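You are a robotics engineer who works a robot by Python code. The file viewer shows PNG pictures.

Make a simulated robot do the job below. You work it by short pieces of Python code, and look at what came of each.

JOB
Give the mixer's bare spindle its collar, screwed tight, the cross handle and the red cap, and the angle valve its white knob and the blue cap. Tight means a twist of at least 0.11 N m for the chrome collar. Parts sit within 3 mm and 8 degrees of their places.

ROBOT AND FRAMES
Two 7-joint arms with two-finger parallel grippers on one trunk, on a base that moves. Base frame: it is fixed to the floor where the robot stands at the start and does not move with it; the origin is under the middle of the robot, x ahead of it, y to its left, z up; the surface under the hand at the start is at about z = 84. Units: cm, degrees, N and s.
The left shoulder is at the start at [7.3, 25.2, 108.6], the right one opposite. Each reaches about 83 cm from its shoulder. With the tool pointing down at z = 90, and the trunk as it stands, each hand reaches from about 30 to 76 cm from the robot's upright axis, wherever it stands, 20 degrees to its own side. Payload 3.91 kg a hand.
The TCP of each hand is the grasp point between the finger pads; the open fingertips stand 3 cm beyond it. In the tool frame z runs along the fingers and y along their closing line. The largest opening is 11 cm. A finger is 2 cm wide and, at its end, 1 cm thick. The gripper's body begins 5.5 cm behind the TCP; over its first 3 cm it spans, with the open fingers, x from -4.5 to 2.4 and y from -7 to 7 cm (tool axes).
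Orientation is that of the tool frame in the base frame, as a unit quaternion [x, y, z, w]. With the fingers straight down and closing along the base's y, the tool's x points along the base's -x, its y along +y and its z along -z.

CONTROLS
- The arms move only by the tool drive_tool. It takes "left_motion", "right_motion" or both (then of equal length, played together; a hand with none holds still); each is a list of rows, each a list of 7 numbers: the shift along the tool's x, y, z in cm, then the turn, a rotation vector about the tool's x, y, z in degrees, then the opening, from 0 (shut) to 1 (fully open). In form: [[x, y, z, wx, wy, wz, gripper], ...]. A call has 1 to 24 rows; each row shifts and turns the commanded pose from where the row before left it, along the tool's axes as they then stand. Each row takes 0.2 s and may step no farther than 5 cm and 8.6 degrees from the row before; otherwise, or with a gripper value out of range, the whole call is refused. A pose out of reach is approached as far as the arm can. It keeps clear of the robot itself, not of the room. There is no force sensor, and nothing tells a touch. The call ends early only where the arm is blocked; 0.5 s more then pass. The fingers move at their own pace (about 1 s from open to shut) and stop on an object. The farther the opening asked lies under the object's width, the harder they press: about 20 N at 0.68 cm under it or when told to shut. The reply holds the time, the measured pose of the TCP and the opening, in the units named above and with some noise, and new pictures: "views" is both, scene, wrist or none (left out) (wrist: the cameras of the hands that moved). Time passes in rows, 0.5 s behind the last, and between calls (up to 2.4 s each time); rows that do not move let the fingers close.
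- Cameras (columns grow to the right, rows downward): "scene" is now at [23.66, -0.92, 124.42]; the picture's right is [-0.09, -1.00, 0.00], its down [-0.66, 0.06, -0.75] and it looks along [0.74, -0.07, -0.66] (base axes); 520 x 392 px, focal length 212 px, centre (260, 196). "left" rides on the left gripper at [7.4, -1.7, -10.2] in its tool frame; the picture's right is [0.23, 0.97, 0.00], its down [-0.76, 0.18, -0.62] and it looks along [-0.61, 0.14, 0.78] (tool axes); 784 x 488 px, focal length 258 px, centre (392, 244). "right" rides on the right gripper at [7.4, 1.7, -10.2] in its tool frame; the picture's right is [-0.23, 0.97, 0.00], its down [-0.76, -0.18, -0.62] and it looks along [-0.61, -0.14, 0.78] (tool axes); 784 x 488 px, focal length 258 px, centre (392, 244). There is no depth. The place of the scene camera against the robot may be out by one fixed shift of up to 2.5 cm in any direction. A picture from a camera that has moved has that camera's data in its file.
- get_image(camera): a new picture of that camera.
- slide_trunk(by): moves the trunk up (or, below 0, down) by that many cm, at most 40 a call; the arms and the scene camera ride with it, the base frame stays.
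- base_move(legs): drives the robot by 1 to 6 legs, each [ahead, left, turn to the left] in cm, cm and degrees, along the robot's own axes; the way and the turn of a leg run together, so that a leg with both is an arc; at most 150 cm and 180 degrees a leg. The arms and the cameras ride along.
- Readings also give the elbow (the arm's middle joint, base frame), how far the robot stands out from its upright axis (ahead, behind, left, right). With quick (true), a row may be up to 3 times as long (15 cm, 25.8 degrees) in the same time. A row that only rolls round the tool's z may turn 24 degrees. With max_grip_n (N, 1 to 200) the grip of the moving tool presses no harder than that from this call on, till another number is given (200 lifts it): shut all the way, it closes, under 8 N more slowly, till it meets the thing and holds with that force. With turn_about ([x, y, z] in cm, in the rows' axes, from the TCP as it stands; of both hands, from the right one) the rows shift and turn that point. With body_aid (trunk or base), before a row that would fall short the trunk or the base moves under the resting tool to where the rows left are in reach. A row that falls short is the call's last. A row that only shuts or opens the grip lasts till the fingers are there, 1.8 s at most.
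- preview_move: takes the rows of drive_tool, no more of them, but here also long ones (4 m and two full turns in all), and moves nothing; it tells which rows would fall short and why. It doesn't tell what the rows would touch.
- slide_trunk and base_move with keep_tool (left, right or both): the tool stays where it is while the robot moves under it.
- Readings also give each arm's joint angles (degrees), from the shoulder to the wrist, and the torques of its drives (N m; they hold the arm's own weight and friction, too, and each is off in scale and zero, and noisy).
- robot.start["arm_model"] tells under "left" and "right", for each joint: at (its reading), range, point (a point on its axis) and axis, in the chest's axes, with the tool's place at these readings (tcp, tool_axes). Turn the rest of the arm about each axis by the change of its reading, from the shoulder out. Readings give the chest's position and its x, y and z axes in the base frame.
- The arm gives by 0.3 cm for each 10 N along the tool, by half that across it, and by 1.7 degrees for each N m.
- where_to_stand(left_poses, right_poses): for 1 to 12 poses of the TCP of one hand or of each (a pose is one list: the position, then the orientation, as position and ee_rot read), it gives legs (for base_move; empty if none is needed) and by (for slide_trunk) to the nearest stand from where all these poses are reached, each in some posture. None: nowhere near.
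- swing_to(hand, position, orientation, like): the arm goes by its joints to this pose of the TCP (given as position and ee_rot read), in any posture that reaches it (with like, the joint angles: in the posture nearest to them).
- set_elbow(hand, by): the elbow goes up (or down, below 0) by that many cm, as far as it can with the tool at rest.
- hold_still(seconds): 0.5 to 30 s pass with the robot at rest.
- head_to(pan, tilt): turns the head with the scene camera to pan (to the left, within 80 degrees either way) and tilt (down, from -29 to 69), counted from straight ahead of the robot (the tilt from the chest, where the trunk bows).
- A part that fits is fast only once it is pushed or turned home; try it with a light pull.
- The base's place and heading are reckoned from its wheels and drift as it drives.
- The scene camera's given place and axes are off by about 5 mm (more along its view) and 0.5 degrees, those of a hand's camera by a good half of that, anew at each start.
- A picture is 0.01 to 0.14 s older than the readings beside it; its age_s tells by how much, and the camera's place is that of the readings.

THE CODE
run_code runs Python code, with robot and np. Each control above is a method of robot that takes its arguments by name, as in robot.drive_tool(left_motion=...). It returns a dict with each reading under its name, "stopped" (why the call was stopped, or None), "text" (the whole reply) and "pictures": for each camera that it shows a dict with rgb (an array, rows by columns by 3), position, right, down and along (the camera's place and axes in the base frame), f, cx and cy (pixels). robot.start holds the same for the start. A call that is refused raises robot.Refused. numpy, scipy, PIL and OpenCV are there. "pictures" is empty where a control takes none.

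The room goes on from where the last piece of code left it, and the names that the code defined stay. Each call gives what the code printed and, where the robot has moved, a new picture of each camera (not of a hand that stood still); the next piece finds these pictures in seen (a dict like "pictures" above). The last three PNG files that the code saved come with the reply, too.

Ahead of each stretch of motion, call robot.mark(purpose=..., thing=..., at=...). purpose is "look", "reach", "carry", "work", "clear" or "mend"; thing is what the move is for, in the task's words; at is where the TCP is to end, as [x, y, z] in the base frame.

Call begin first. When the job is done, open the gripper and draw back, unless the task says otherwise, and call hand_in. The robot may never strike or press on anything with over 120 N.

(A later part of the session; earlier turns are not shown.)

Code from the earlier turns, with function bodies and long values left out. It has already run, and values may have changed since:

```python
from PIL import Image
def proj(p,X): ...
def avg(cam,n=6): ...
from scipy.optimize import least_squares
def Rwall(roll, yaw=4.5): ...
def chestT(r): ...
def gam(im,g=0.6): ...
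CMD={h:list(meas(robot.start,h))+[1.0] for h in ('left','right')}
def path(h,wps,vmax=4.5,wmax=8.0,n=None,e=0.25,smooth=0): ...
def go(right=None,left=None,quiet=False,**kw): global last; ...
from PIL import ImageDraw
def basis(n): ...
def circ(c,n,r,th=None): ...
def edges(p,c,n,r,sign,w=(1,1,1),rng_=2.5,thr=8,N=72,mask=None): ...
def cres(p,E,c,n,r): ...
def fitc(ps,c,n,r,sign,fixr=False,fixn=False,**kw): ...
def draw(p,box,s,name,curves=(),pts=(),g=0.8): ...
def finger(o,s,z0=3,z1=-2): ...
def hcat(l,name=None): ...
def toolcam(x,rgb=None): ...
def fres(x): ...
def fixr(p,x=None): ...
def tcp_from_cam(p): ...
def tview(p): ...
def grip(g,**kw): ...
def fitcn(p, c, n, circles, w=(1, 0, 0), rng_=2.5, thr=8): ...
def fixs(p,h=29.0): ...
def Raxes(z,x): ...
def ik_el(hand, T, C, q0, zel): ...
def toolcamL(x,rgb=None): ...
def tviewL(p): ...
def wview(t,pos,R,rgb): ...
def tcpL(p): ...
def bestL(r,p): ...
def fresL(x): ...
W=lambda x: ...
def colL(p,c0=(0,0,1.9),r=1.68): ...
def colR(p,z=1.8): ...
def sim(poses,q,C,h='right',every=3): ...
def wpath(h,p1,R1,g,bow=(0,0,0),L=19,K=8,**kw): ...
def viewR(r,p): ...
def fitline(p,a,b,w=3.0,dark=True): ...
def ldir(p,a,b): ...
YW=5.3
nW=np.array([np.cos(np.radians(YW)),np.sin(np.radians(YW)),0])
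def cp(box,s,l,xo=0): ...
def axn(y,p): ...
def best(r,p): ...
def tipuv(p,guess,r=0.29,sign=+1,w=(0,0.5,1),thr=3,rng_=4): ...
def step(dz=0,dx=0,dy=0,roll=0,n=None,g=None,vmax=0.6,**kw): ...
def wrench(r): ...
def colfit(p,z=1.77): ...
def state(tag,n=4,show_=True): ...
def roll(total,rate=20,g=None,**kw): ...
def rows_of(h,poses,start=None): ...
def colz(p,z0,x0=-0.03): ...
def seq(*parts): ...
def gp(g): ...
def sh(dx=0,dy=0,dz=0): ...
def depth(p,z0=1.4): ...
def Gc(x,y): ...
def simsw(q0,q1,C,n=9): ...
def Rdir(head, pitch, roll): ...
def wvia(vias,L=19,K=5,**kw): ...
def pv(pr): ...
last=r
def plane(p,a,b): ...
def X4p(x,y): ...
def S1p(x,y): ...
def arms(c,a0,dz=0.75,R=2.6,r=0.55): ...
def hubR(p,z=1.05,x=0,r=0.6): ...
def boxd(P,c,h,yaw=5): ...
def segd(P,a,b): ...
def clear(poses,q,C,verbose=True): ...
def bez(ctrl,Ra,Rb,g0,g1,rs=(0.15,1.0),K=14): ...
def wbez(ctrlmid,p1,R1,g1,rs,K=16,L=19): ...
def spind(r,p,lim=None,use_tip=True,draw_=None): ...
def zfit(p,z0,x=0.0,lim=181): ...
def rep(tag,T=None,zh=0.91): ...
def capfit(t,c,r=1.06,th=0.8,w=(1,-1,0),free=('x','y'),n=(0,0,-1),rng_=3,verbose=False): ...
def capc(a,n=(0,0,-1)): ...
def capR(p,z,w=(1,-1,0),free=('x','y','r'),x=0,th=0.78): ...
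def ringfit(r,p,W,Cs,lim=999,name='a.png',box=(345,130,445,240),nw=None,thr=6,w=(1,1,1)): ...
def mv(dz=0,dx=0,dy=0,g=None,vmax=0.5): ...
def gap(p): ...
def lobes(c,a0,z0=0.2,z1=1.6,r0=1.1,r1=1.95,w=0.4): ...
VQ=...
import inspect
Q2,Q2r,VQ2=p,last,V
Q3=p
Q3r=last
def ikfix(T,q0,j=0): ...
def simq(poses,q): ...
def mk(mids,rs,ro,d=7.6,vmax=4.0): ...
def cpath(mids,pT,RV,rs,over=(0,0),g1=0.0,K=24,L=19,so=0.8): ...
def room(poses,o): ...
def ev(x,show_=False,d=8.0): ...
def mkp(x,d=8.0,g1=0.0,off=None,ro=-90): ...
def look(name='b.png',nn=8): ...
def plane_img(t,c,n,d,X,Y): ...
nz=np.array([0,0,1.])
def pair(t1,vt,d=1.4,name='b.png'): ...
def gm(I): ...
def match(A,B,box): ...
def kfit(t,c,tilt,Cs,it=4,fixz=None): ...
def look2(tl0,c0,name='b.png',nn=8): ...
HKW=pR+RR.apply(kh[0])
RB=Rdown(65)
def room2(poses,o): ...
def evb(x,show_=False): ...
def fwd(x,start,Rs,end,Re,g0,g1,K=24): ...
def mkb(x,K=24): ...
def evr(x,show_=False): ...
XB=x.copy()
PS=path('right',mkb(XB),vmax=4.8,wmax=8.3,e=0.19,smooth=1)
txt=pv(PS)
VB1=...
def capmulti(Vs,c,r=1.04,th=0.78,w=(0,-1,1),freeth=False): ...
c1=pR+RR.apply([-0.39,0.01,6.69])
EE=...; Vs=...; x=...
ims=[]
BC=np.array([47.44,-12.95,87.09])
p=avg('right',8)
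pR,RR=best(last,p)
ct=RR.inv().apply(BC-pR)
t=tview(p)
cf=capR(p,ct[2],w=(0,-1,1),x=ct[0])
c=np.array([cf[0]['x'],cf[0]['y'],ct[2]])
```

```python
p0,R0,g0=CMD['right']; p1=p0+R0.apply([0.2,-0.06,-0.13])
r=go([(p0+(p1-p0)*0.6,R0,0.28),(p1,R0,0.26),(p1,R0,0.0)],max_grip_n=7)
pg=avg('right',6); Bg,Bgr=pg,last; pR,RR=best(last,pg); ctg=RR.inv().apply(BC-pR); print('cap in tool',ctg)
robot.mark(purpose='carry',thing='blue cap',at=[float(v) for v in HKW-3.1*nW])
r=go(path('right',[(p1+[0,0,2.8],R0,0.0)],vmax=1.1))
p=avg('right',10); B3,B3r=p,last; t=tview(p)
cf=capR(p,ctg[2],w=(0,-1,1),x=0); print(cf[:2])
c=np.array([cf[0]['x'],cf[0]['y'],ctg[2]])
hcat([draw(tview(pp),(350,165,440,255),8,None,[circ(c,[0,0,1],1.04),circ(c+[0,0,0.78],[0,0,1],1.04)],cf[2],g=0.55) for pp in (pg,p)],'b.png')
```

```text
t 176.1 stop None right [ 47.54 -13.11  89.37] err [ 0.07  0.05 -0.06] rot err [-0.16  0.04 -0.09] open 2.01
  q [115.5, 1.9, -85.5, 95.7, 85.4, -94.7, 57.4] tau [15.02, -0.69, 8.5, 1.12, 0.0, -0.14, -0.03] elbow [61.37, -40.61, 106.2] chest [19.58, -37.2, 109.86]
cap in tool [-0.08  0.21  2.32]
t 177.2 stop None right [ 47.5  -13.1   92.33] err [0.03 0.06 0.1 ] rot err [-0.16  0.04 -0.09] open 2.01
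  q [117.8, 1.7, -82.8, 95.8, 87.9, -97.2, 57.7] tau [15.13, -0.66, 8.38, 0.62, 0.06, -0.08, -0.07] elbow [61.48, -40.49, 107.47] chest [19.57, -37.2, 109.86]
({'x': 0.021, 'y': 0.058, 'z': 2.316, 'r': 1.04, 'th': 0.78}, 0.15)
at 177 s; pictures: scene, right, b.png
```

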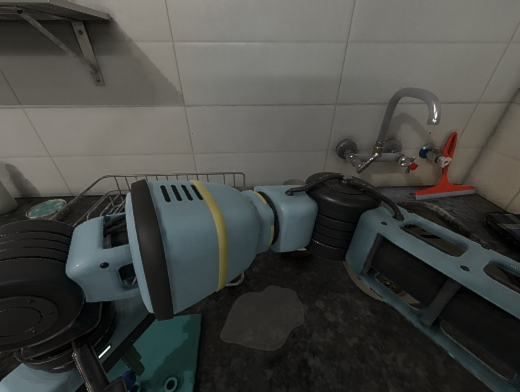

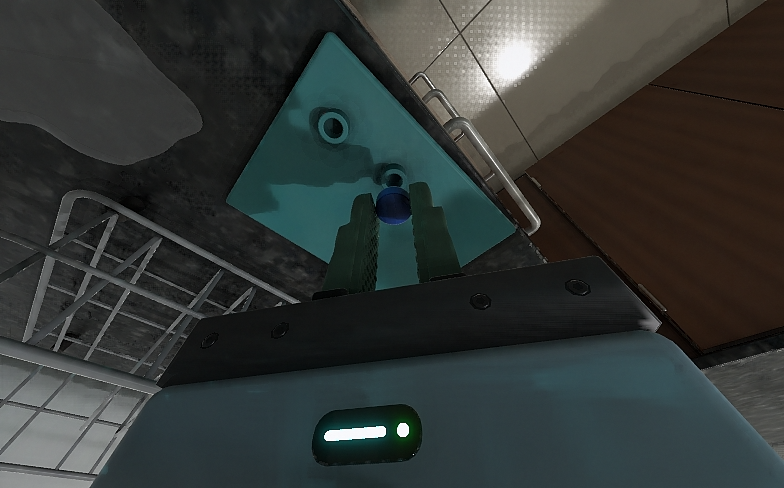

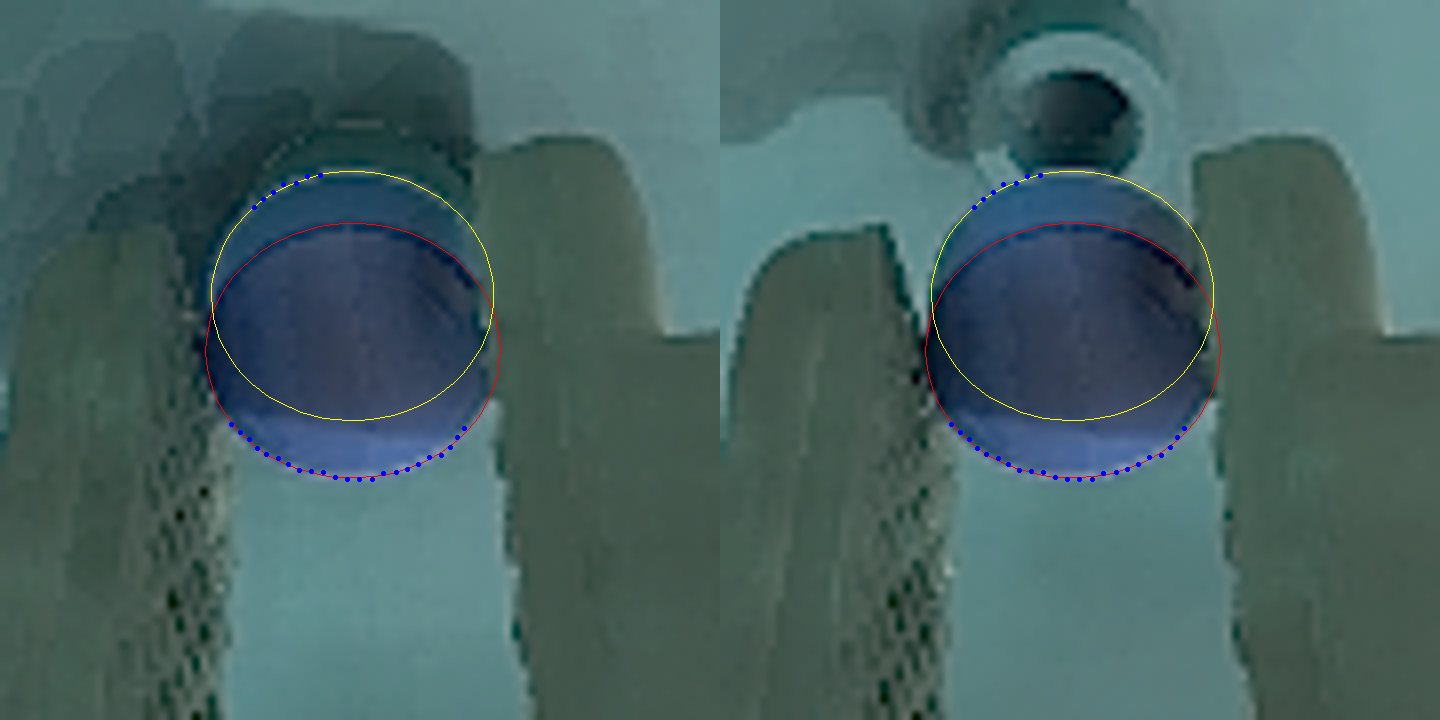

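```python
C=chestT(last); q0=np.array(last['right_joint angles']); CA=np.array([0.02,0.04,0])
RV=Rwall(-90,YW); pT=HKW-6.6*nW-RV.apply(CA)
best_c=None
for ov,so in [((8.77,-8.74),0.74),((12,-8),0.74),((15,-8),0.76)]:
    x=XB.copy(); x[11:13]=ov; x[13]=so; x[2]+=2
    wp=cpath(x[:9].reshape(3,3),pT,RV,(x[9],x[10]),(x[11],x[12]),so=x[13],K=24,g1=0.0)
    PS=path('right',wp,vmax=4.8,wmax=8.3,e=0.19,smooth=1); ins=[(pT+nW*s,RV,0.0) for s in (1.5,2.5,3.5)]
    o=simq(PS+ins,q0); Q=np.array([a[0] for a in o]); b=room2(PS,o)
    print(ov,len(PS),b,Q[len(PS)-1].round(),Q[-1].round(),Q.min(0).round(),Q.max(0).round(),round(max(a[1] for a in o),2),pv(PS))
    if best_c is None: best_c=PS
PSC=best_c
```

```text
(8.77, -8.74) 23 {'rack': 6.3, 'cup': 17.8, 'lever': 14.4, 'spout': 10.7, 'handle': 5.5, 'counter': 4.7, 'bowl': 5.6} [ 140.  100. -125.   74.  -94.  -16.   94.] [ 138.   92. -129.   65.  -95.  -20.  103.] [ 104.    4. -129.   65.  -95. -103.    5.] [141. 108. -72. 135.  98. -14. 103.] 0.02 every row is in reach
(12, -8) 23 {'rack': 6.3, 'cup': 17.2, 'lever': 13.4, 'spout': 10.0, 'handle': 4.9, 'counter': 5.0, 'bowl': 5.3} [ 135.  100. -121.   74.  -92.  -17.   94.] [ 133.   92. -124.   65.  -95.  -20.  103.] [ 104.    4. -124.   65.  -95. -103.    6.] [135. 108. -72. 135.  98. -16. 103.] 0.02 every row is in reach
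(15, -8) 23 {'rack': 6.3, 'cup': 16.9, 'lever': 12.7, 'spout': 9.4, 'handle': 4.3, 'counter': 5.4, 'bowl': 5.3} [ 128.   99. -117.   74.  -90.  -19.   94.] [ 127.   92. -118.   65.  -94.  -20.  103.] [ 104.    4. -118.   65.  -94. -103.    7.] [129. 108. -72. 135.  98. -18. 103.] 0.02 every row is in reach
at 177 s; pictures: scene
```

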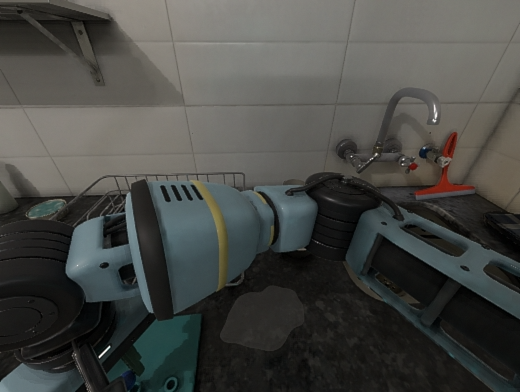

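```python
x=XB.copy(); x[11:13]=(12,-8); x[13]=0.74; x[2]+=2
wp=cpath(x[:9].reshape(3,3),pT,RV,(x[9],x[10]),(x[11],x[12]),so=x[13],K=24,g1=0.0)
PS=path('right',wp,vmax=4.8,wmax=8.3,e=0.2,smooth=1); print(len(PS))
txt=pv(PS); print(txt)
if 'short' not in txt:
    r=go(PS)
    p=avg('right',10); B4,B4r=p,last; t=tview(p); pR,RR=best(last,p); ht=RR.inv().apply(HKW-pR); n=RR.inv().apply(nW)
    kh=fitc([t],ht,n,0.585,+1,fixn=True,rng_=3.5); print('hole by readings',ht,'by picture',kh[:3],np.degrees(n[:2]))
    cf=capR(p,2.3,w=(-1,0,1),x=0); print(cf[:2]); c=np.array([cf[0]['x'],cf[0]['y'],2.3])
    draw(t,(350,130,440,235),9,'b.png',[circ(kh[0],n,kh[1]),circ(kh[0]+0.08*n,n,1.12),circ(c,[0,0,1],1.04),circ(c+[0,0,0.78],[0,0,1],1.04)],kh[3]+cf[2],g=0.65)
```

```text
23
every row is in reach
t 182.2 stop None right [ 95.4  -87.92  97.53] err [-0.15  0.06 -0.1 ] rot err [-0.22  0.03  0.13] open 2.01
  q [134.3, 99.5, -120.9, 74.2, -92.3, -17.4, 94.9] tau [3.2, -5.49, 8.98, -0.25, 0.11, -1.18, -0.04] elbow [47.14, -88.73, 106.65] chest [19.58, -37.19, 109.84]
hole by readings [ 0.06 -0.03  6.67] by picture (array([ 0.18, -0.11,  6.67]), np.float64(0.5752879110413669), np.float64(0.2)) [-0.03 -0.1 ]
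({'x': 0.006, 'y': 0.04, 'z': 2.3, 'r': 1.024, 'th': 0.78}, 0.1)
at 182 s; pictures: scene, right, b.png
```

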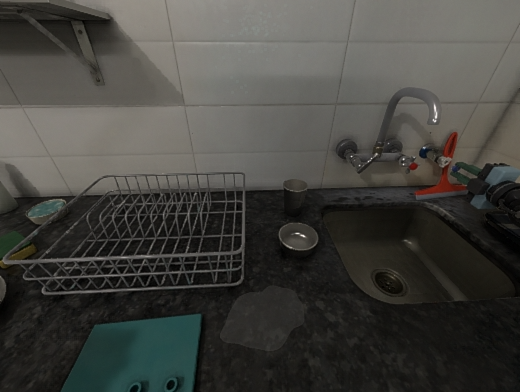

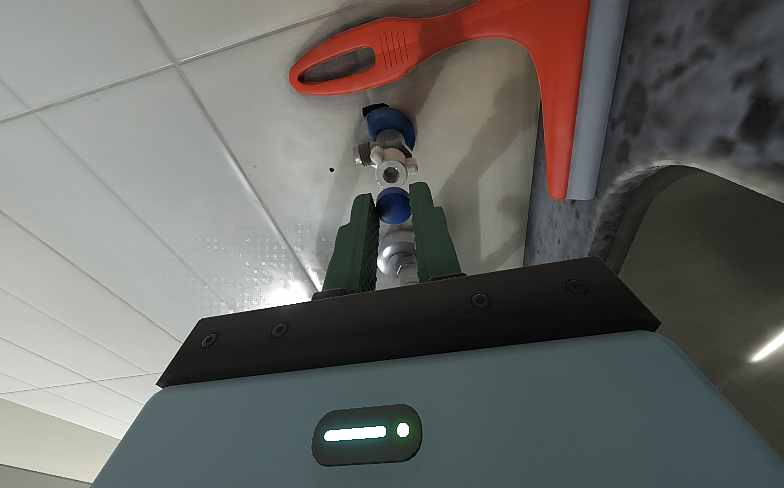

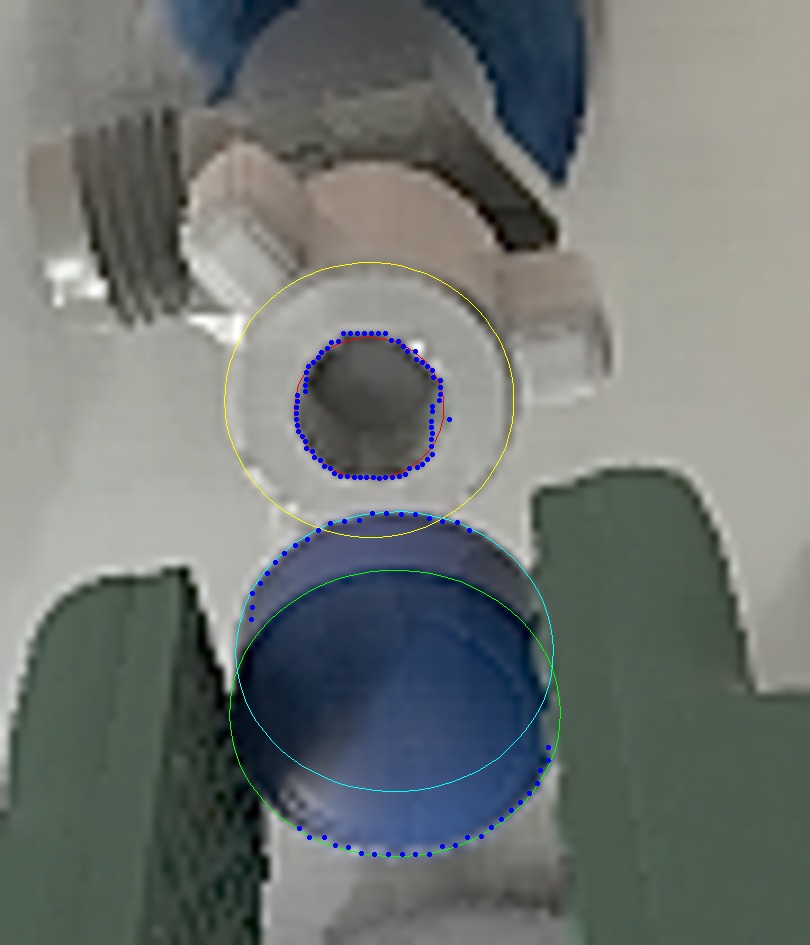

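```python
tB=tview(B4); hB=np.array([0.137,-0.11,6.77]); pR,RR=best(B4r,B4); HKp=pR+RR.apply(hB); CA=np.array([0.01,0.04])
xs=np.arange(2.4,-1.2,-0.01); ys=np.arange(-2.2,2.2,0.01); Yg,Xg=np.meshgrid(ys,xs)
def look3(name='b.png',nn=10,zc=2.3):
    p=avg('right',nn); t=tview(p); pR,RR=best(last,p); ht=RR.inv().apply(HKp-pR); n=RR.inv().apply(nW)
    # knob's far rim (skirt) against the hex
    fb=fitc([t],ht+2.2*n,n,RBASE,-1,fixn=True,fixr=True,rng_=3,w=(1,0,0),thr=5,mask=lambda E,th:(E[:,1]<proj(t,ht+2.2*n)[1]-6)&(E[:,0]>proj(t,ht+2.2*n)[0]-7))
    A=plane_img(tB,hB,nz,0.2,Xg,Yg); B=plane_img(t,ht,nz,0.2,Xg,Yg)
    m1=match(A,B,(0.55,1.9,-1.5,-0.3)); m2=match(A,B,(-0.5,0.5,1.3,2.1))
    cf=capR(p,zc,w=(-1,0,1),x=0,free=('x','y'))
    print('hole by readings',ht,'cmd',round((HKp-CMD['right'][0])@nW,2),'skirt',fb[0]-2.2*n-BOFF,'lobe shifts',m1,m2,'cap',cf[0],cf[1])
    c=np.array([cf[0]['x'],cf[0]['y'],zc])
    im=draw(t,(350,135,440,235),8,None,[circ(ht,n,0.58),circ(ht+0.08*n,n,1.12),circ(c,[0,0,1],1.04),circ(c+[0,0,0.78],[0,0,1],1.04)],fb[3]+cf[2],g=0.65)
    ims=[]
    for I in (A,B):
        i2=Image.fromarray(gam(np.clip(I*1.2,0,255).astype(np.uint8),0.8)); dr=ImageDraw.Draw(i2)
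        for y in (-2,-1,0,1,2): dr.line([((y+2.2)*100,0),((y+2.2)*100,360)],fill='red' if y==0 else 'green')
        for x_ in (-1,0,1,2): dr.line([(0,(2.4-x_)*100),(440,(2.4-x_)*100)],fill='red' if x_==0 else 'green')
        ims.append(i2)
    o=Image.new('RGB',(im.width+440,800)); o.paste(im,(0,0)); o.paste(ims[0],(im.width,0)); o.paste(ims[1],(im.width,400))
    if name: o.save(name)
    return dict(p=p,ht=ht,im=im,r=last)
fb=fitc([tB],hB+2.2*nz,nz,1.12,-1,fixn=True,fixr=True,rng_=3,w=(1,0,0),thr=5,mask=lambda E,th:(E[:,1]<proj(tB,hB+2.2*nz)[1]-6)&(E[:,0]>proj(tB,hB+2.2*nz)[0]-7))
RBASE=1.12; BOFF=fb[0]-2.2*nz-hB; print(BOFF)
r=step(dz=6.77-4.35,dx=hB[0]-CA[0],dy=hB[1]-CA[1],vmax=0.9)
P1=look3()
```

```text
[0.05 0.02 0.  ]
t 183.4 stop None right [ 97.92 -87.91  97.84] err [-0.05 -0.03  0.06] rot err [-0.05 -0.03  0.17] open 2.01
  q [132.0, 93.9, -121.5, 67.0, -95.4, -19.2, 102.3] tau [4.57, -4.36, 7.9, -0.8, 0.17, -1.16, -0.06] elbow [49.75, -87.32, 107.28] chest [19.59, -37.19, 109.84]
hole by readings [-0.14  0.12  4.22] cmd 4.28 skirt [-0.13  0.25  4.22] lobe shifts (np.float64(0.69), 0.15, 0.15) (np.float64(0.58), -0.12, 0.2) cap {'x': 0.006, 'y': 0.024, 'z': 2.3, 'r': 1.04, 'th': 0.78} 0.27
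at 183 s; pictures: scene, right, b.png
```

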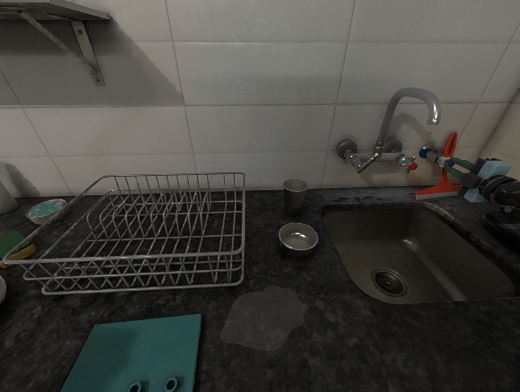

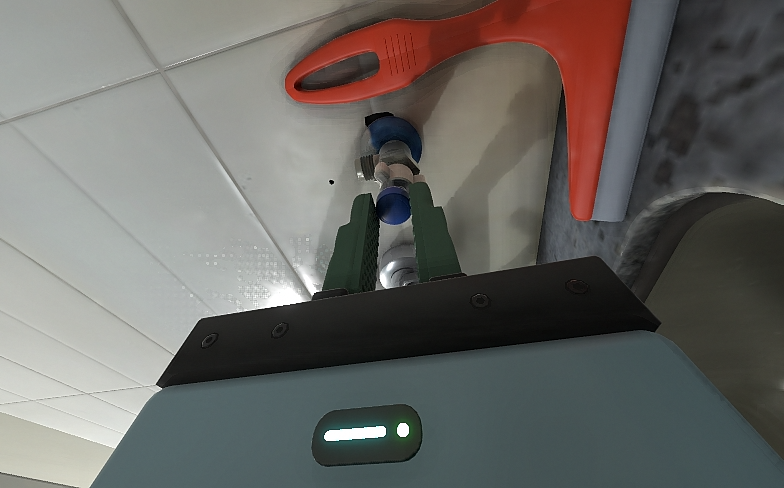

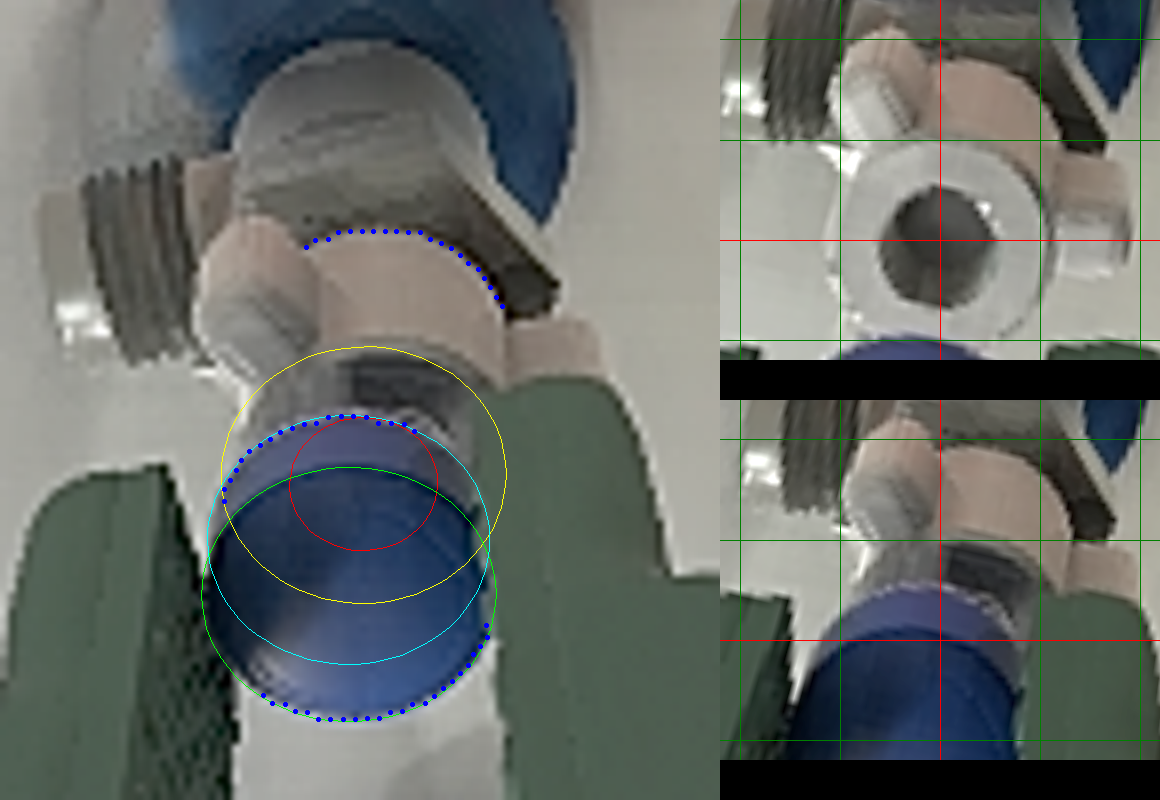

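```python
r=step(dz=0.08,dx=-0.13,dy=0.21,vmax=0.15)
P2=look3()
```

```text
t 184.0 stop None right [ 98.19 -87.82  97.51] err [ 0.15 -0.08 -0.06] rot err [0.01 0.14 0.23] open 2.01
  q [131.6, 93.4, -122.0, 66.6, -94.6, -19.9, 102.1] tau [4.67, -4.16, 7.72, -1.05, -0.01, -1.21, 0.01] elbow [50.28, -87.14, 107.27] chest [19.58, -37.19, 109.84]
hole by readings [-0.07 -0.1   4.06] cmd 4.2 skirt [-0.11  0.05  4.06] lobe shifts (np.float64(0.61), 0.16, 0.21) (np.float64(0.24), 0.1, 0.21) cap {'x': 0.009, 'y': 0.006, 'z': 2.3, 'r': 1.04, 'th': 0.78} 0.25
at 184 s; pictures: scene, b.png
```

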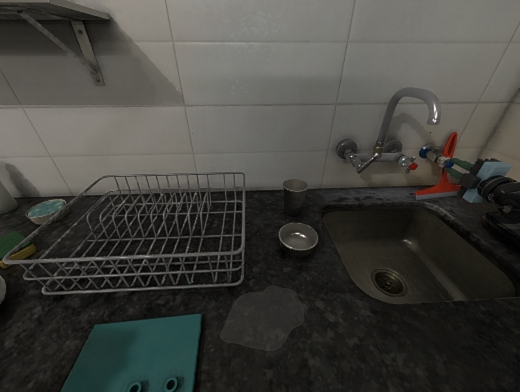

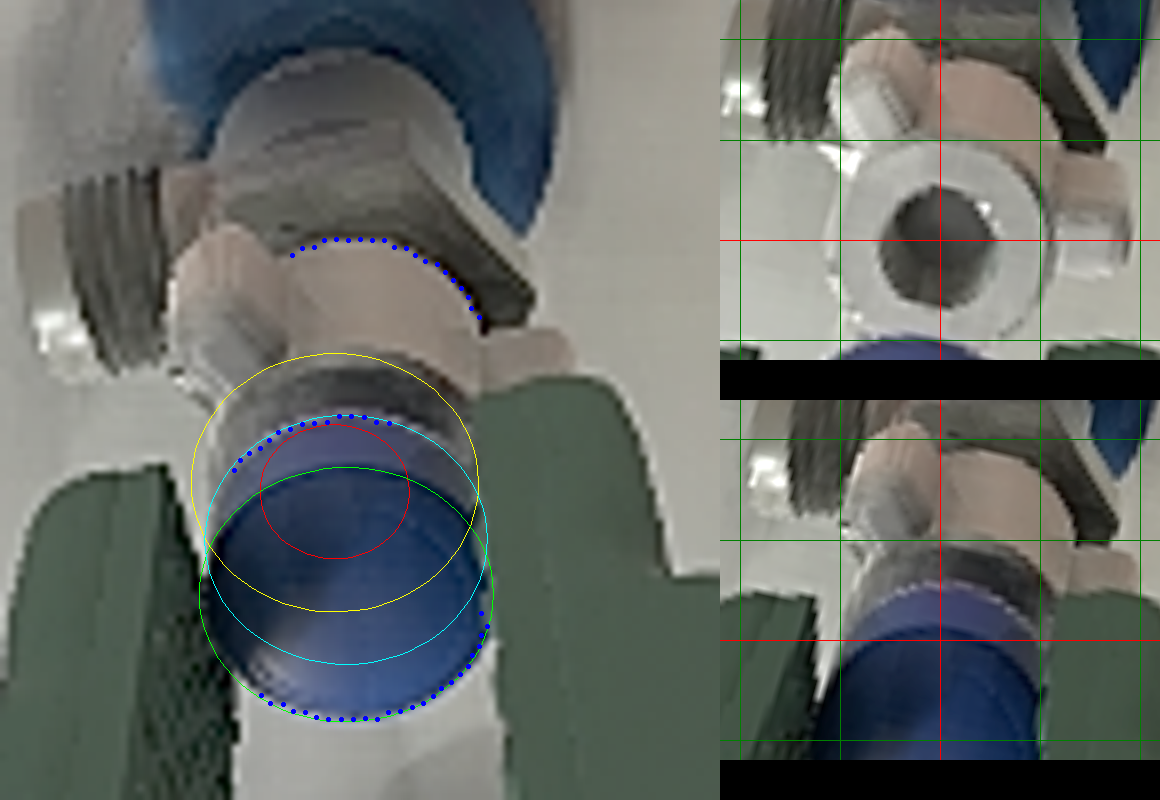

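```python
r=step(dz=0.03,dx=-0.14,dy=0.03,vmax=0.15)
P3=look3()
```

```text
t 184.5 stop None right [ 98.2  -87.77  97.61] err [ 0.15 -0.17  0.07] rot err [0.01 0.14 0.23] open 2.01
  q [131.7, 93.4, -121.9, 66.9, -93.7, -19.8, 101.2] tau [5.53, -3.66, 8.18, -0.66, 0.15, -1.12, -0.08] elbow [50.28, -87.14, 107.27] chest [19.58, -37.19, 109.84]
hole by readings [ 0.07 -0.07  4.02] cmd 4.17 skirt [ 0.05 -0.04  4.02] lobe shifts (np.float64(0.59), 0.17, 0.1) (np.float64(0.24), -0.04, 0.24) cap {'x': 0.012, 'y': -0.0, 'z': 2.3, 'r': 1.04, 'th': 0.78} 0.28
at 185 s; pictures: scene, b.png
```

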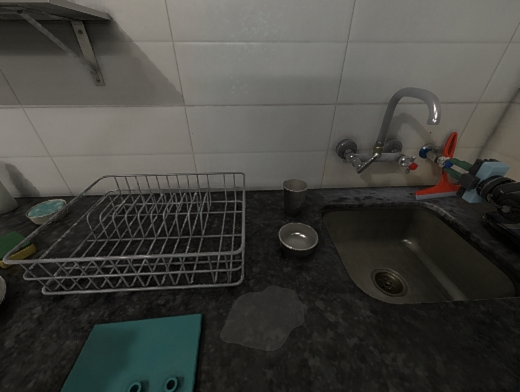

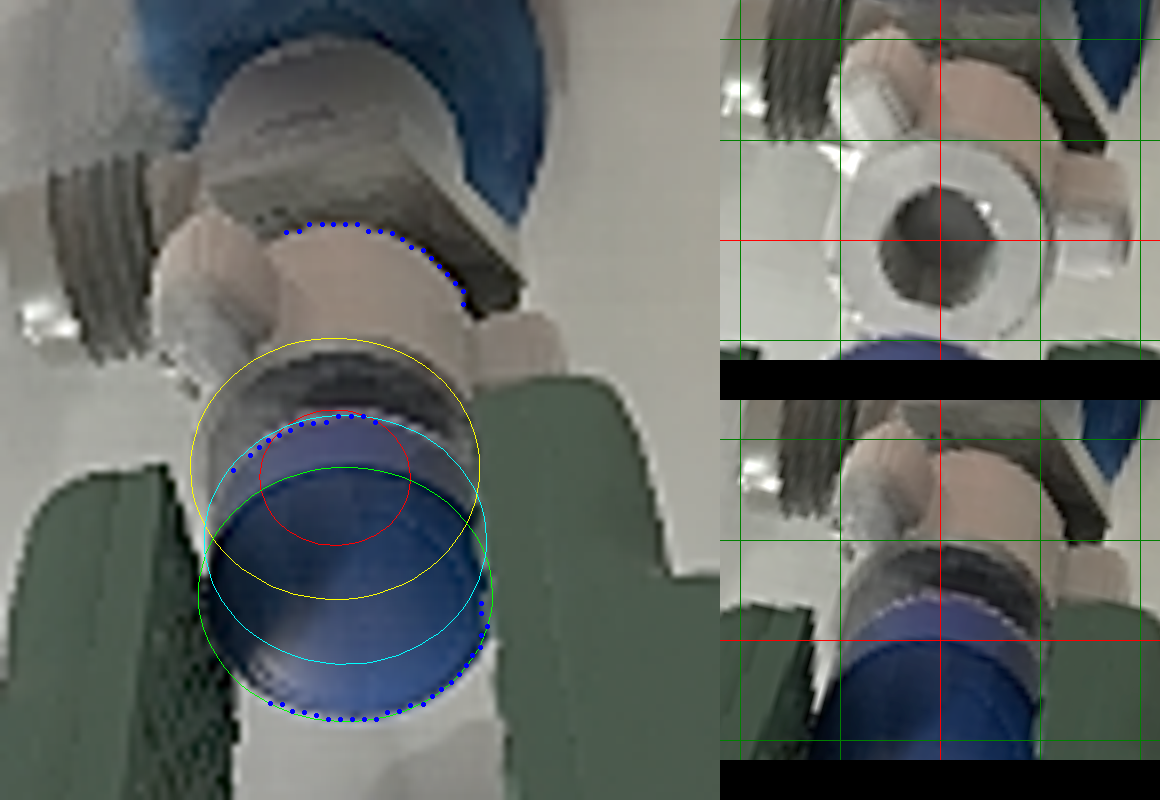

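```python
robot.mark(purpose='work',thing='blue cap',at=[float(v) for v in CMD['right'][0]+1.0*nW])
r=step(dz=0.4,dx=0.08,dy=-0.04,vmax=0.15)
P4=look3()
```

```text
t 185.4 stop None right [ 98.51 -87.62  97.58] err [0.05 0.02 0.  ] rot err [0.01 0.14 0.23] open 2.01
  q [131.4, 92.8, -122.0, 66.2, -94.0, -20.0, 101.9] tau [4.88, -4.14, 8.2, -1.22, 0.14, -1.06, -0.05] elbow [50.15, -86.9, 107.2] chest [19.58, -37.2, 109.84]
hole by readings [ 0.14 -0.1   3.71] cmd 3.77 skirt [ 0.12 -0.03  3.71] lobe shifts (np.float64(0.51), 0.13, 0.12) (np.float64(0.24), 0.05, 0.22) cap {'x': 0.015, 'y': 0.007, 'z': 2.3, 'r': 1.04, 'th': 0.78} 0.21
at 185 s; pictures: scene, b.png
```

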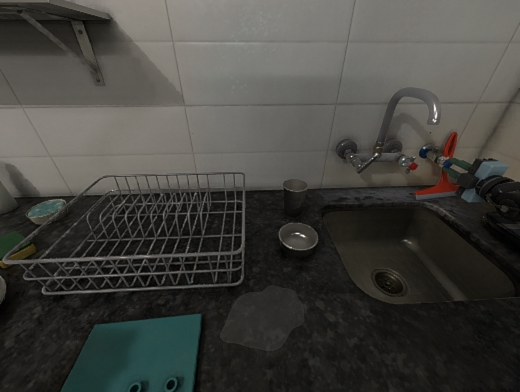

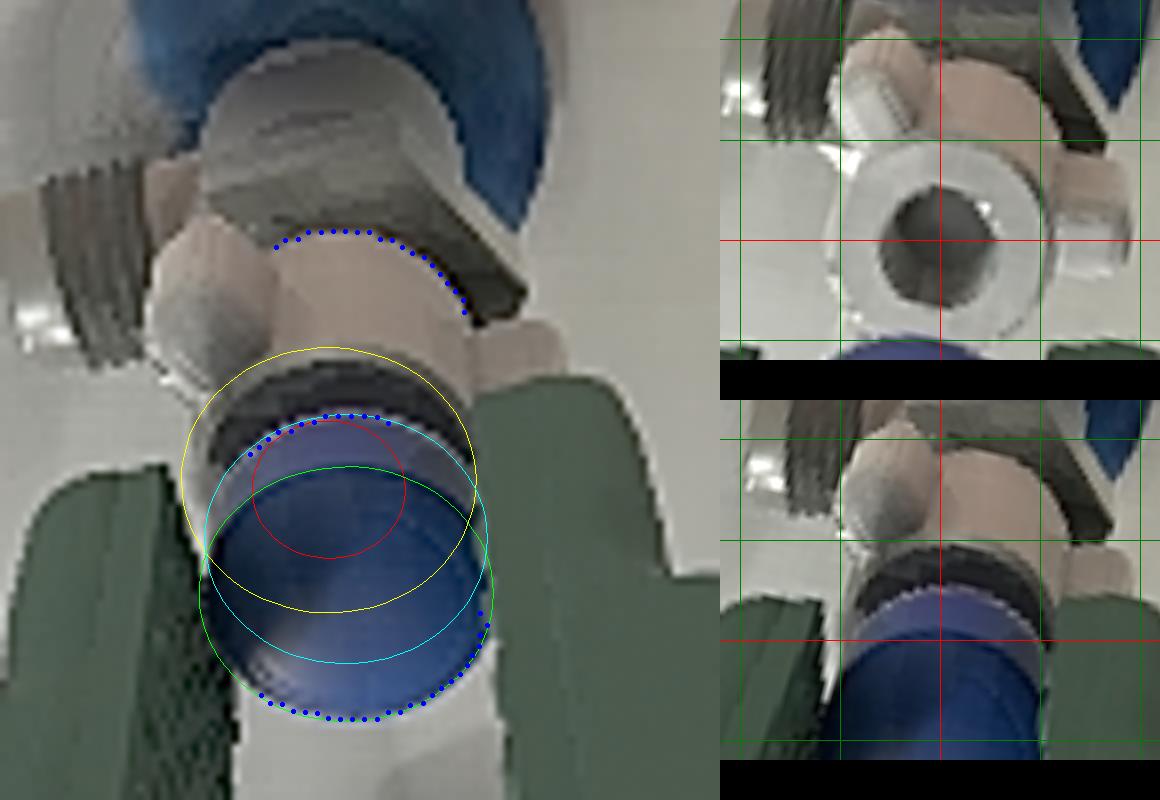

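```python
r=go(seq(lambda:sh(0.05,-0.02,0.08),lambda:mv(dz=0.4,dx=0.02,dy=-0.02,vmax=0.15)))
P5=look3()
```

```text
t 186.7 stop None right [ 98.95 -87.66  97.65] err [0.01 0.01 0.03] rot err [0.01 0.14 0.23] open 2.01
  q [130.9, 91.6, -122.1, 64.5, -94.7, -20.2, 103.6] tau [5.34, -4.27, 8.04, -0.52, 0.15, -1.2, -0.05] elbow [50.92, -86.81, 107.16] chest [19.58, -37.2, 109.84]
hole by readings [ 0.02 -0.02  3.21] cmd 3.29 skirt [0.   0.07 3.21] lobe shifts (np.float64(0.44), 0.23, 0.19) (np.float64(0.28), 0.3, 0.24) cap {'x': 0.014, 'y': 0.021, 'z': 2.3, 'r': 1.04, 'th': 0.78} 0.19
at 187 s; pictures: scene, right, b.png
```

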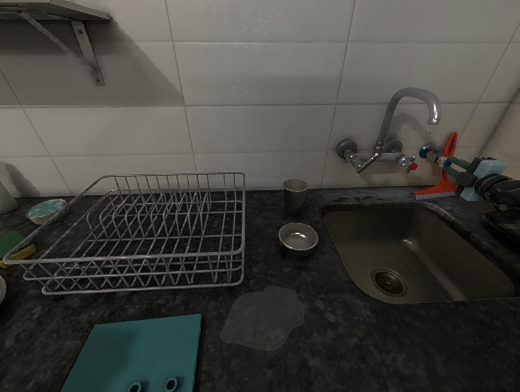

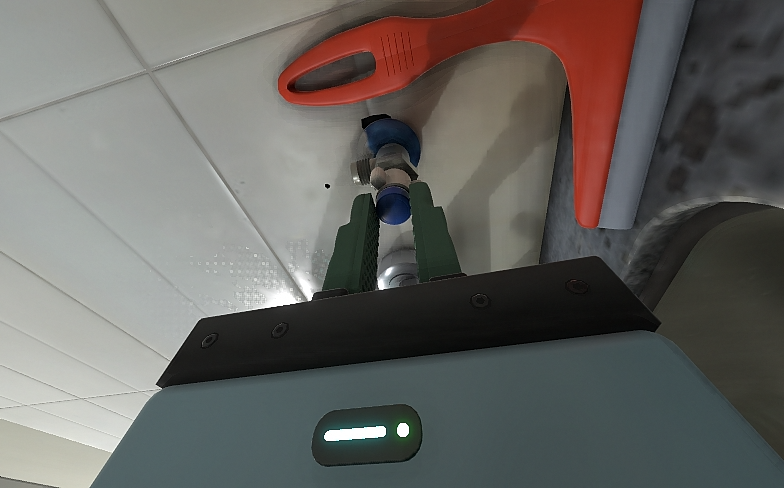

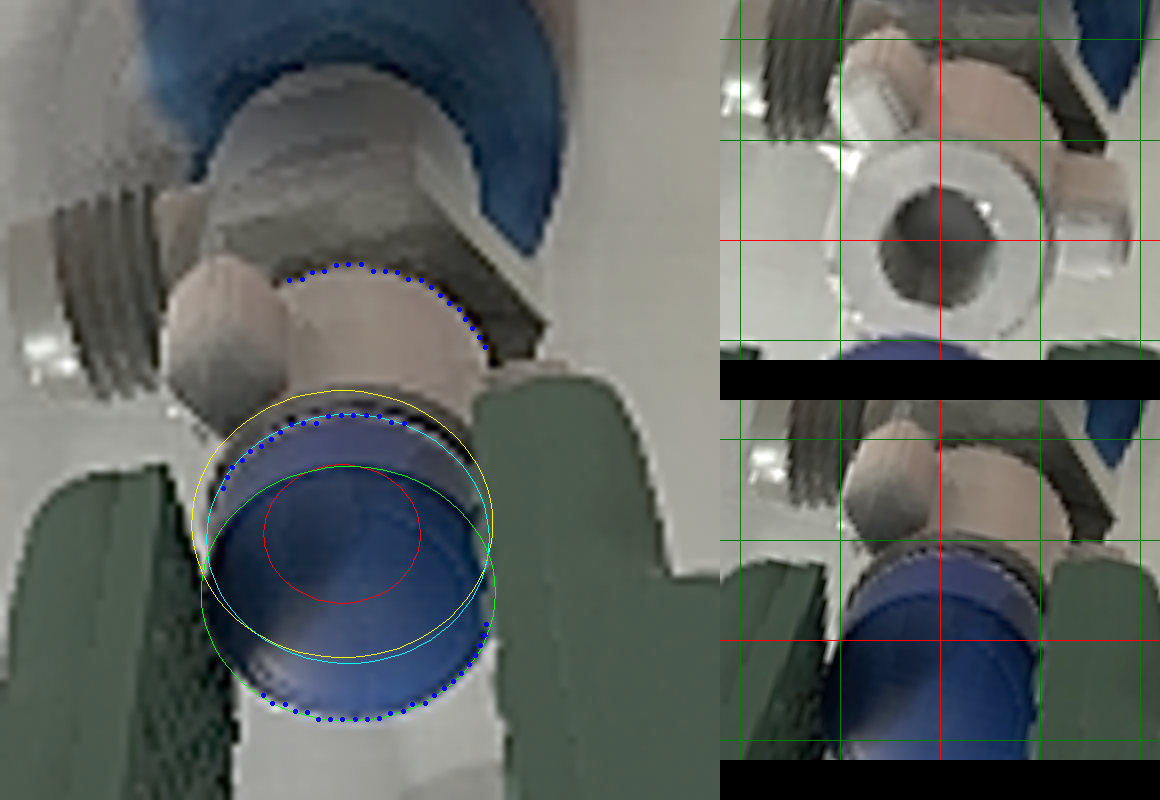

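```python
r=step(dz=0.27,dx=-0.03,vmax=0.15)
P6=look3(name=None)
r=go(seq(lambda:gp(0.28),lambda:mv(dz=-1.6,vmax=0.7)))
p=avg('right',10); P7=dict(p=p,r=last); t=tview(p); pR,RR=best(last,p); ht=RR.inv().apply(HKp-pR); n=RR.inv().apply(nW)
def gap(p,r,name=None):
    t=tview(p); pR,RR=best(r,p); ht=RR.inv().apply(HKp-pR); n=RR.inv().apply(nW)
    fb=fitc([t],ht+2.2*n,n,RBASE,-1,fixn=True,fixr=True,rng_=3,w=(1,0,0),thr=5,mask=lambda E,th:(E[:,1]<proj(t,ht+2.2*n)[1]-6)&(E[:,0]>proj(t,ht+2.2*n)[0]-7))
    h=fb[0]-2.2*n-BOFF
    cf=capfit(t,h-0.85*n,r=1.03,th=0.78,w=(-1,0,1),free=('y','z'),n=(0,0,1))
    c=np.array([cf[0]['x'],cf[0]['y'],cf[0]['z']])
    print('knob face',h,'cap top rim',c,'rim to face',round(h[2]-c[2],3),cf[1],[len(E) for E in cf[2]])
    u=proj(t,h).round().astype(int)
    return draw(t,(u[0]-38,u[1]-45,u[0]+38,u[1]+35),9,name,[circ(h+0.08*n,n,1.12),circ(c,n,1.03),circ(c+0.78*n,n,1.03)],fb[3]+cf[2],g=0.65)
hcat([gap(P6['p'],P6['r']),gap(p,last)],'b.png')
```

```text
t 187.2 stop None right [ 98.96 -87.67  97.65] err [-0.25 -0.06  0.03] rot err [0.01 0.14 0.23] open 2.01
  q [130.8, 91.4, -122.1, 64.2, -95.0, -20.4, 104.0] tau [5.59, -5.21, 8.28, -1.53, 0.05, -1.21, 0.0] elbow [50.91, -86.55, 107.49] chest [19.46, -37.12, 109.89]
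hole by readings [0.04 0.03 3.22] cmd 3.02 skirt [0.02 0.06 3.22] lobe shifts (np.float64(0.43), 0.21, 0.12) (np.float64(0.47), 0.3, 0.21) cap {'x': 0.016, 'y': 0.019, 'z': 2.3, 'r': 1.04, 'th': 0.78} 0.19
t 188.5 stop None right [ 97.6  -87.97  97.71] err [-0.02 -0.21  0.09] rot err [0.01 0.14 0.23] open 3.13
  q [131.3, 94.7, -120.5, 68.3, -94.1, -19.0, 100.4] tau [4.99, -4.22, 8.43, -0.74, -0.01, -1.19, 0.01] elbow [49.41, -87.53, 107.51] chest [19.51, -37.13, 109.89]
knob face [0.02 0.06 3.22] cap top rim [0.02 0.03 2.29] rim to face 0.923 0.12 [24, 16]
knob face [-0.09  0.15  4.63] cap top rim [-0.09  0.18  3.62] rim to face 1.017 0.21 [36, 29]
at 189 s; pictures: scene, right, b.png
```

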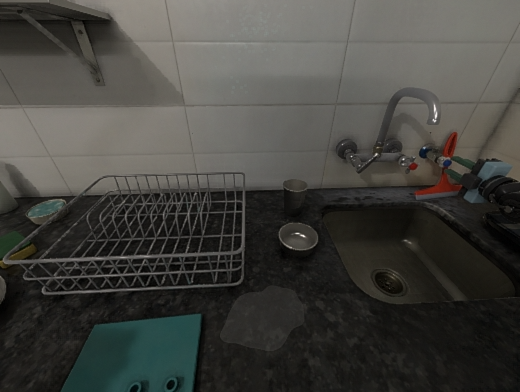

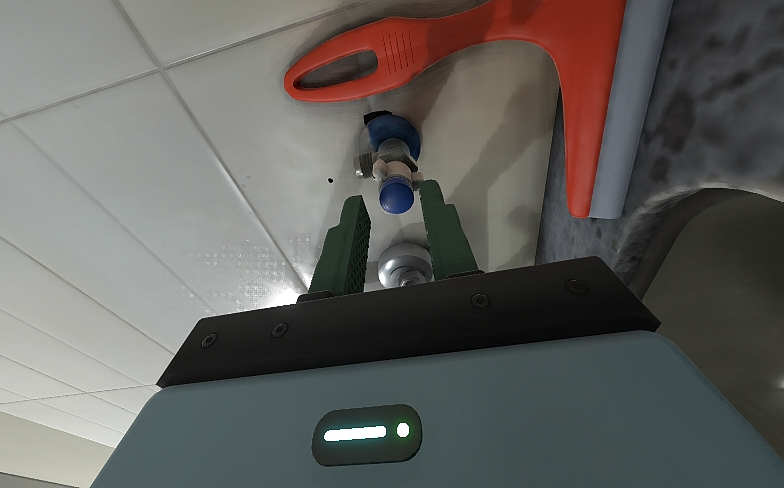

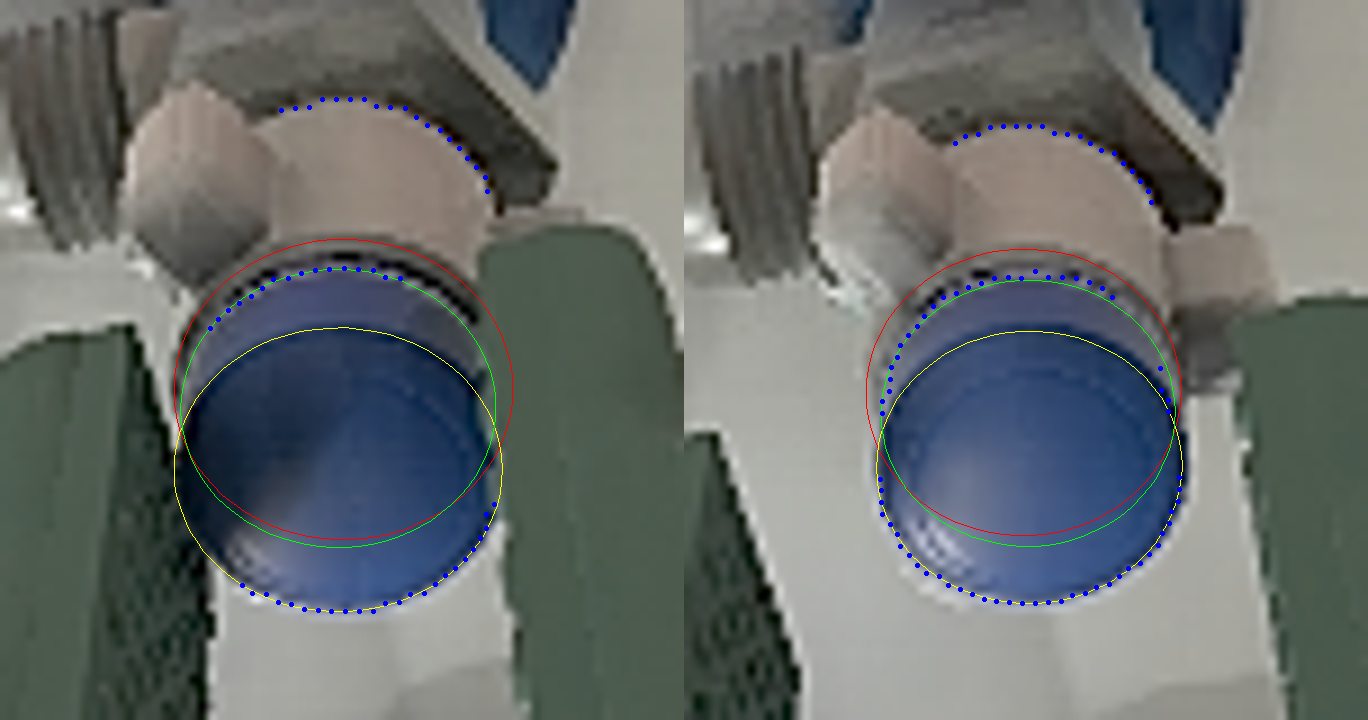

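```python
robot.mark(purpose='work',thing='blue cap',at=[float(v) for v in HKp-4.05*nW])
r=go(seq(lambda:gp(0.0),lambda:mv(dz=0.4,dx=-0.05,dy=0.1,vmax=0.4),lambda:mv(dz=1.0,dx=-0.28,vmax=0.25)),max_grip_n=20)
p=avg('right',10); P8=dict(p=p,r=last); t=tview(p); pR,RR=best(last,p); ht=RR.inv().apply(HKp-pR); n=RR.inv().apply(nW)
print('face by readings',ht,'cmd',round((HKp-CMD['right'][0])@nW,2))
fb=fitc([t],ht+2.2*n,n,RBASE,-1,fixn=True,fixr=True,rng_=3,w=(1,0,0),thr=5,mask=lambda E,th:(E[:,1]<proj(t,ht+2.2*n)[1]-6)&(E[:,0]>proj(t,ht+2.2*n)[0]-7)); h=fb[0]-2.2*n-BOFF; print('skirt',h)
u=proj(t,h).round().astype(int)
draw(t,(u[0]-45,u[1]-55,u[0]+45,u[1]+35),10,'b.png',[circ(h+0.08*n,n,1.12),circ(h,n,1.03)],fb[3],g=0.65)
```

```text
t 190.9 stop None right [ 98.35 -87.64  97.5 ] err [-0.63 -0.34 -0.02] rot err [-0.05  0.09  0.17] open 0.0
  q [130.1, 92.5, -121.1, 66.1, -93.1, -20.1, 101.3] tau [6.52, -9.36, 9.9, -1.15, 0.12, -1.21, -0.01] elbow [50.52, -86.59, 107.67] chest [19.21, -37.02, 109.88]
face by readings [ 0.22 -0.09  3.89] cmd 3.22
skirt [ 0.13 -0.02  3.89]
at 191 s; pictures: scene, right, b.png
```

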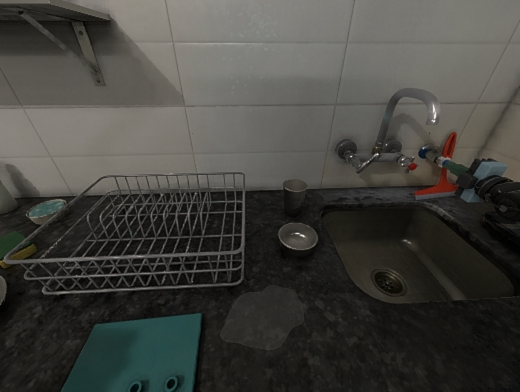

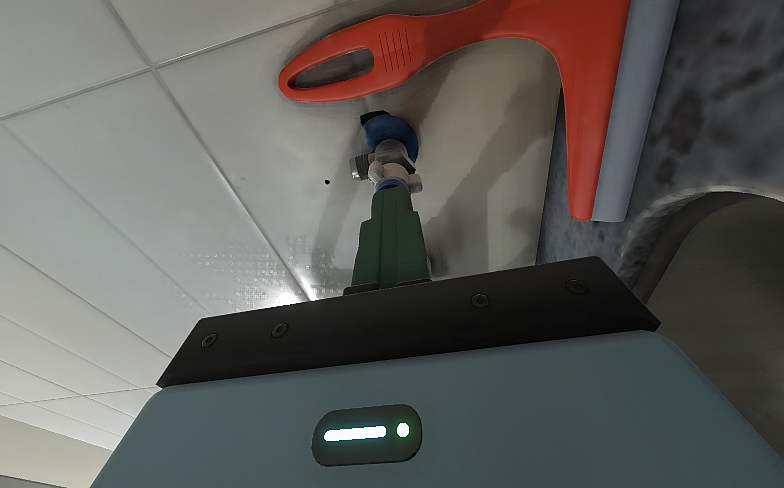

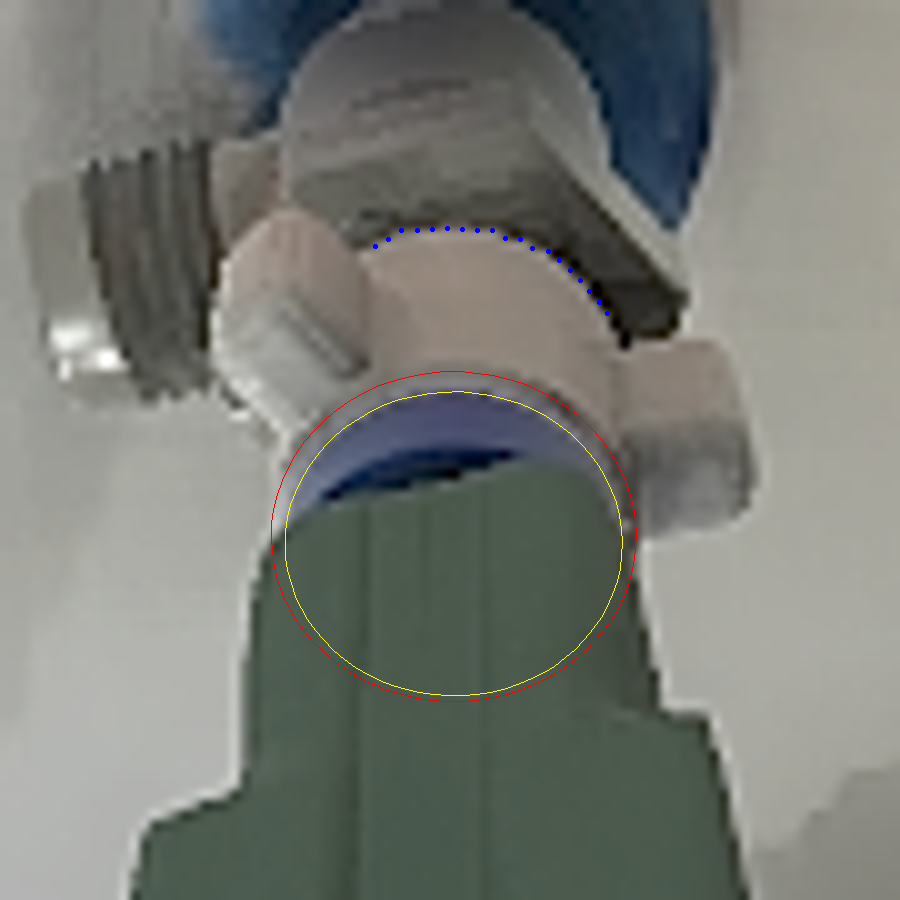

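```python
r=step(dz=0.48,dx=-0.05,vmax=0.25)
p=avg('right',10); P9=dict(p=p,r=last); t=tview(p); pR,RR=best(last,p); ht=RR.inv().apply(HKp-pR); n=RR.inv().apply(nW)
print('face by readings',ht,'cmd',round((HKp-CMD['right'][0])@nW,2))
fb=fitc([t],ht+2.2*n,n,RBASE,-1,fixn=True,fixr=True,rng_=3,w=(1,0,0),thr=5,mask=lambda E,th:(E[:,1]<proj(t,ht+2.2*n)[1]-6)&(E[:,0]>proj(t,ht+2.2*n)[0]-7)); h=fb[0]-2.2*n-BOFF; print('skirt',h)
u=proj(t,h).round().astype(int)
ia=draw(t,(u[0]-38,u[1]-45,u[0]+38,u[1]+35),9,None,[circ(h+0.08*n,n,1.12),circ(h,n,1.03)],fb[3],g=0.65)
# ease off (face to 4.35), open, and go round the head for the light pull (face at 3.25)
dcur=(HKp-CMD['right'][0])@nW
r=go(seq(lambda:mv(dz=dcur-4.35,dx=0.33,vmax=0.6),lambda:gp(0.28),lambda:mv(dz=1.05,vmax=0.5)))
p=avg('right',10); P10=dict(p=p,r=last)
hcat([ia,gap(p,last)],'b.png')
```

```text
t 191.5 stop None right [ 98.36 -87.65  97.51] err [-1.09 -0.44 -0.01] rot err [-0.    0.14  0.  ] open 0.0
  q [129.8, 92.2, -121.2, 65.7, -93.3, -20.3, 101.7] tau [7.98, -11.76, 10.59, -1.49, 0.24, -1.2, 0.01] elbow [50.75, -86.71, 107.31] chest [19.21, -37.01, 109.79]
face by readings [ 0.21 -0.14  3.85] cmd 2.74
skirt [ 0.13 -0.03  3.85]
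t 193.9 stop None right [ 99.04 -87.49  97.39] err [ 0.12  0.1  -0.13] rot err [-0.05  0.09  0.17] open 3.1
  q [128.8, 91.4, -120.5, 64.6, -93.6, -20.6, 102.8] tau [5.46, -2.65, 7.88, -0.75, 0.19, -1.04, -0.07] elbow [50.92, -86.53, 107.47] chest [19.49, -37.12, 109.83]
knob face [ 0.1  -0.09  3.2 ] cap top rim [ 0.1  -0.1   2.44] rim to face 0.763 0.19 [31, 27]
at 194 s; pictures: scene, right, b.png
```

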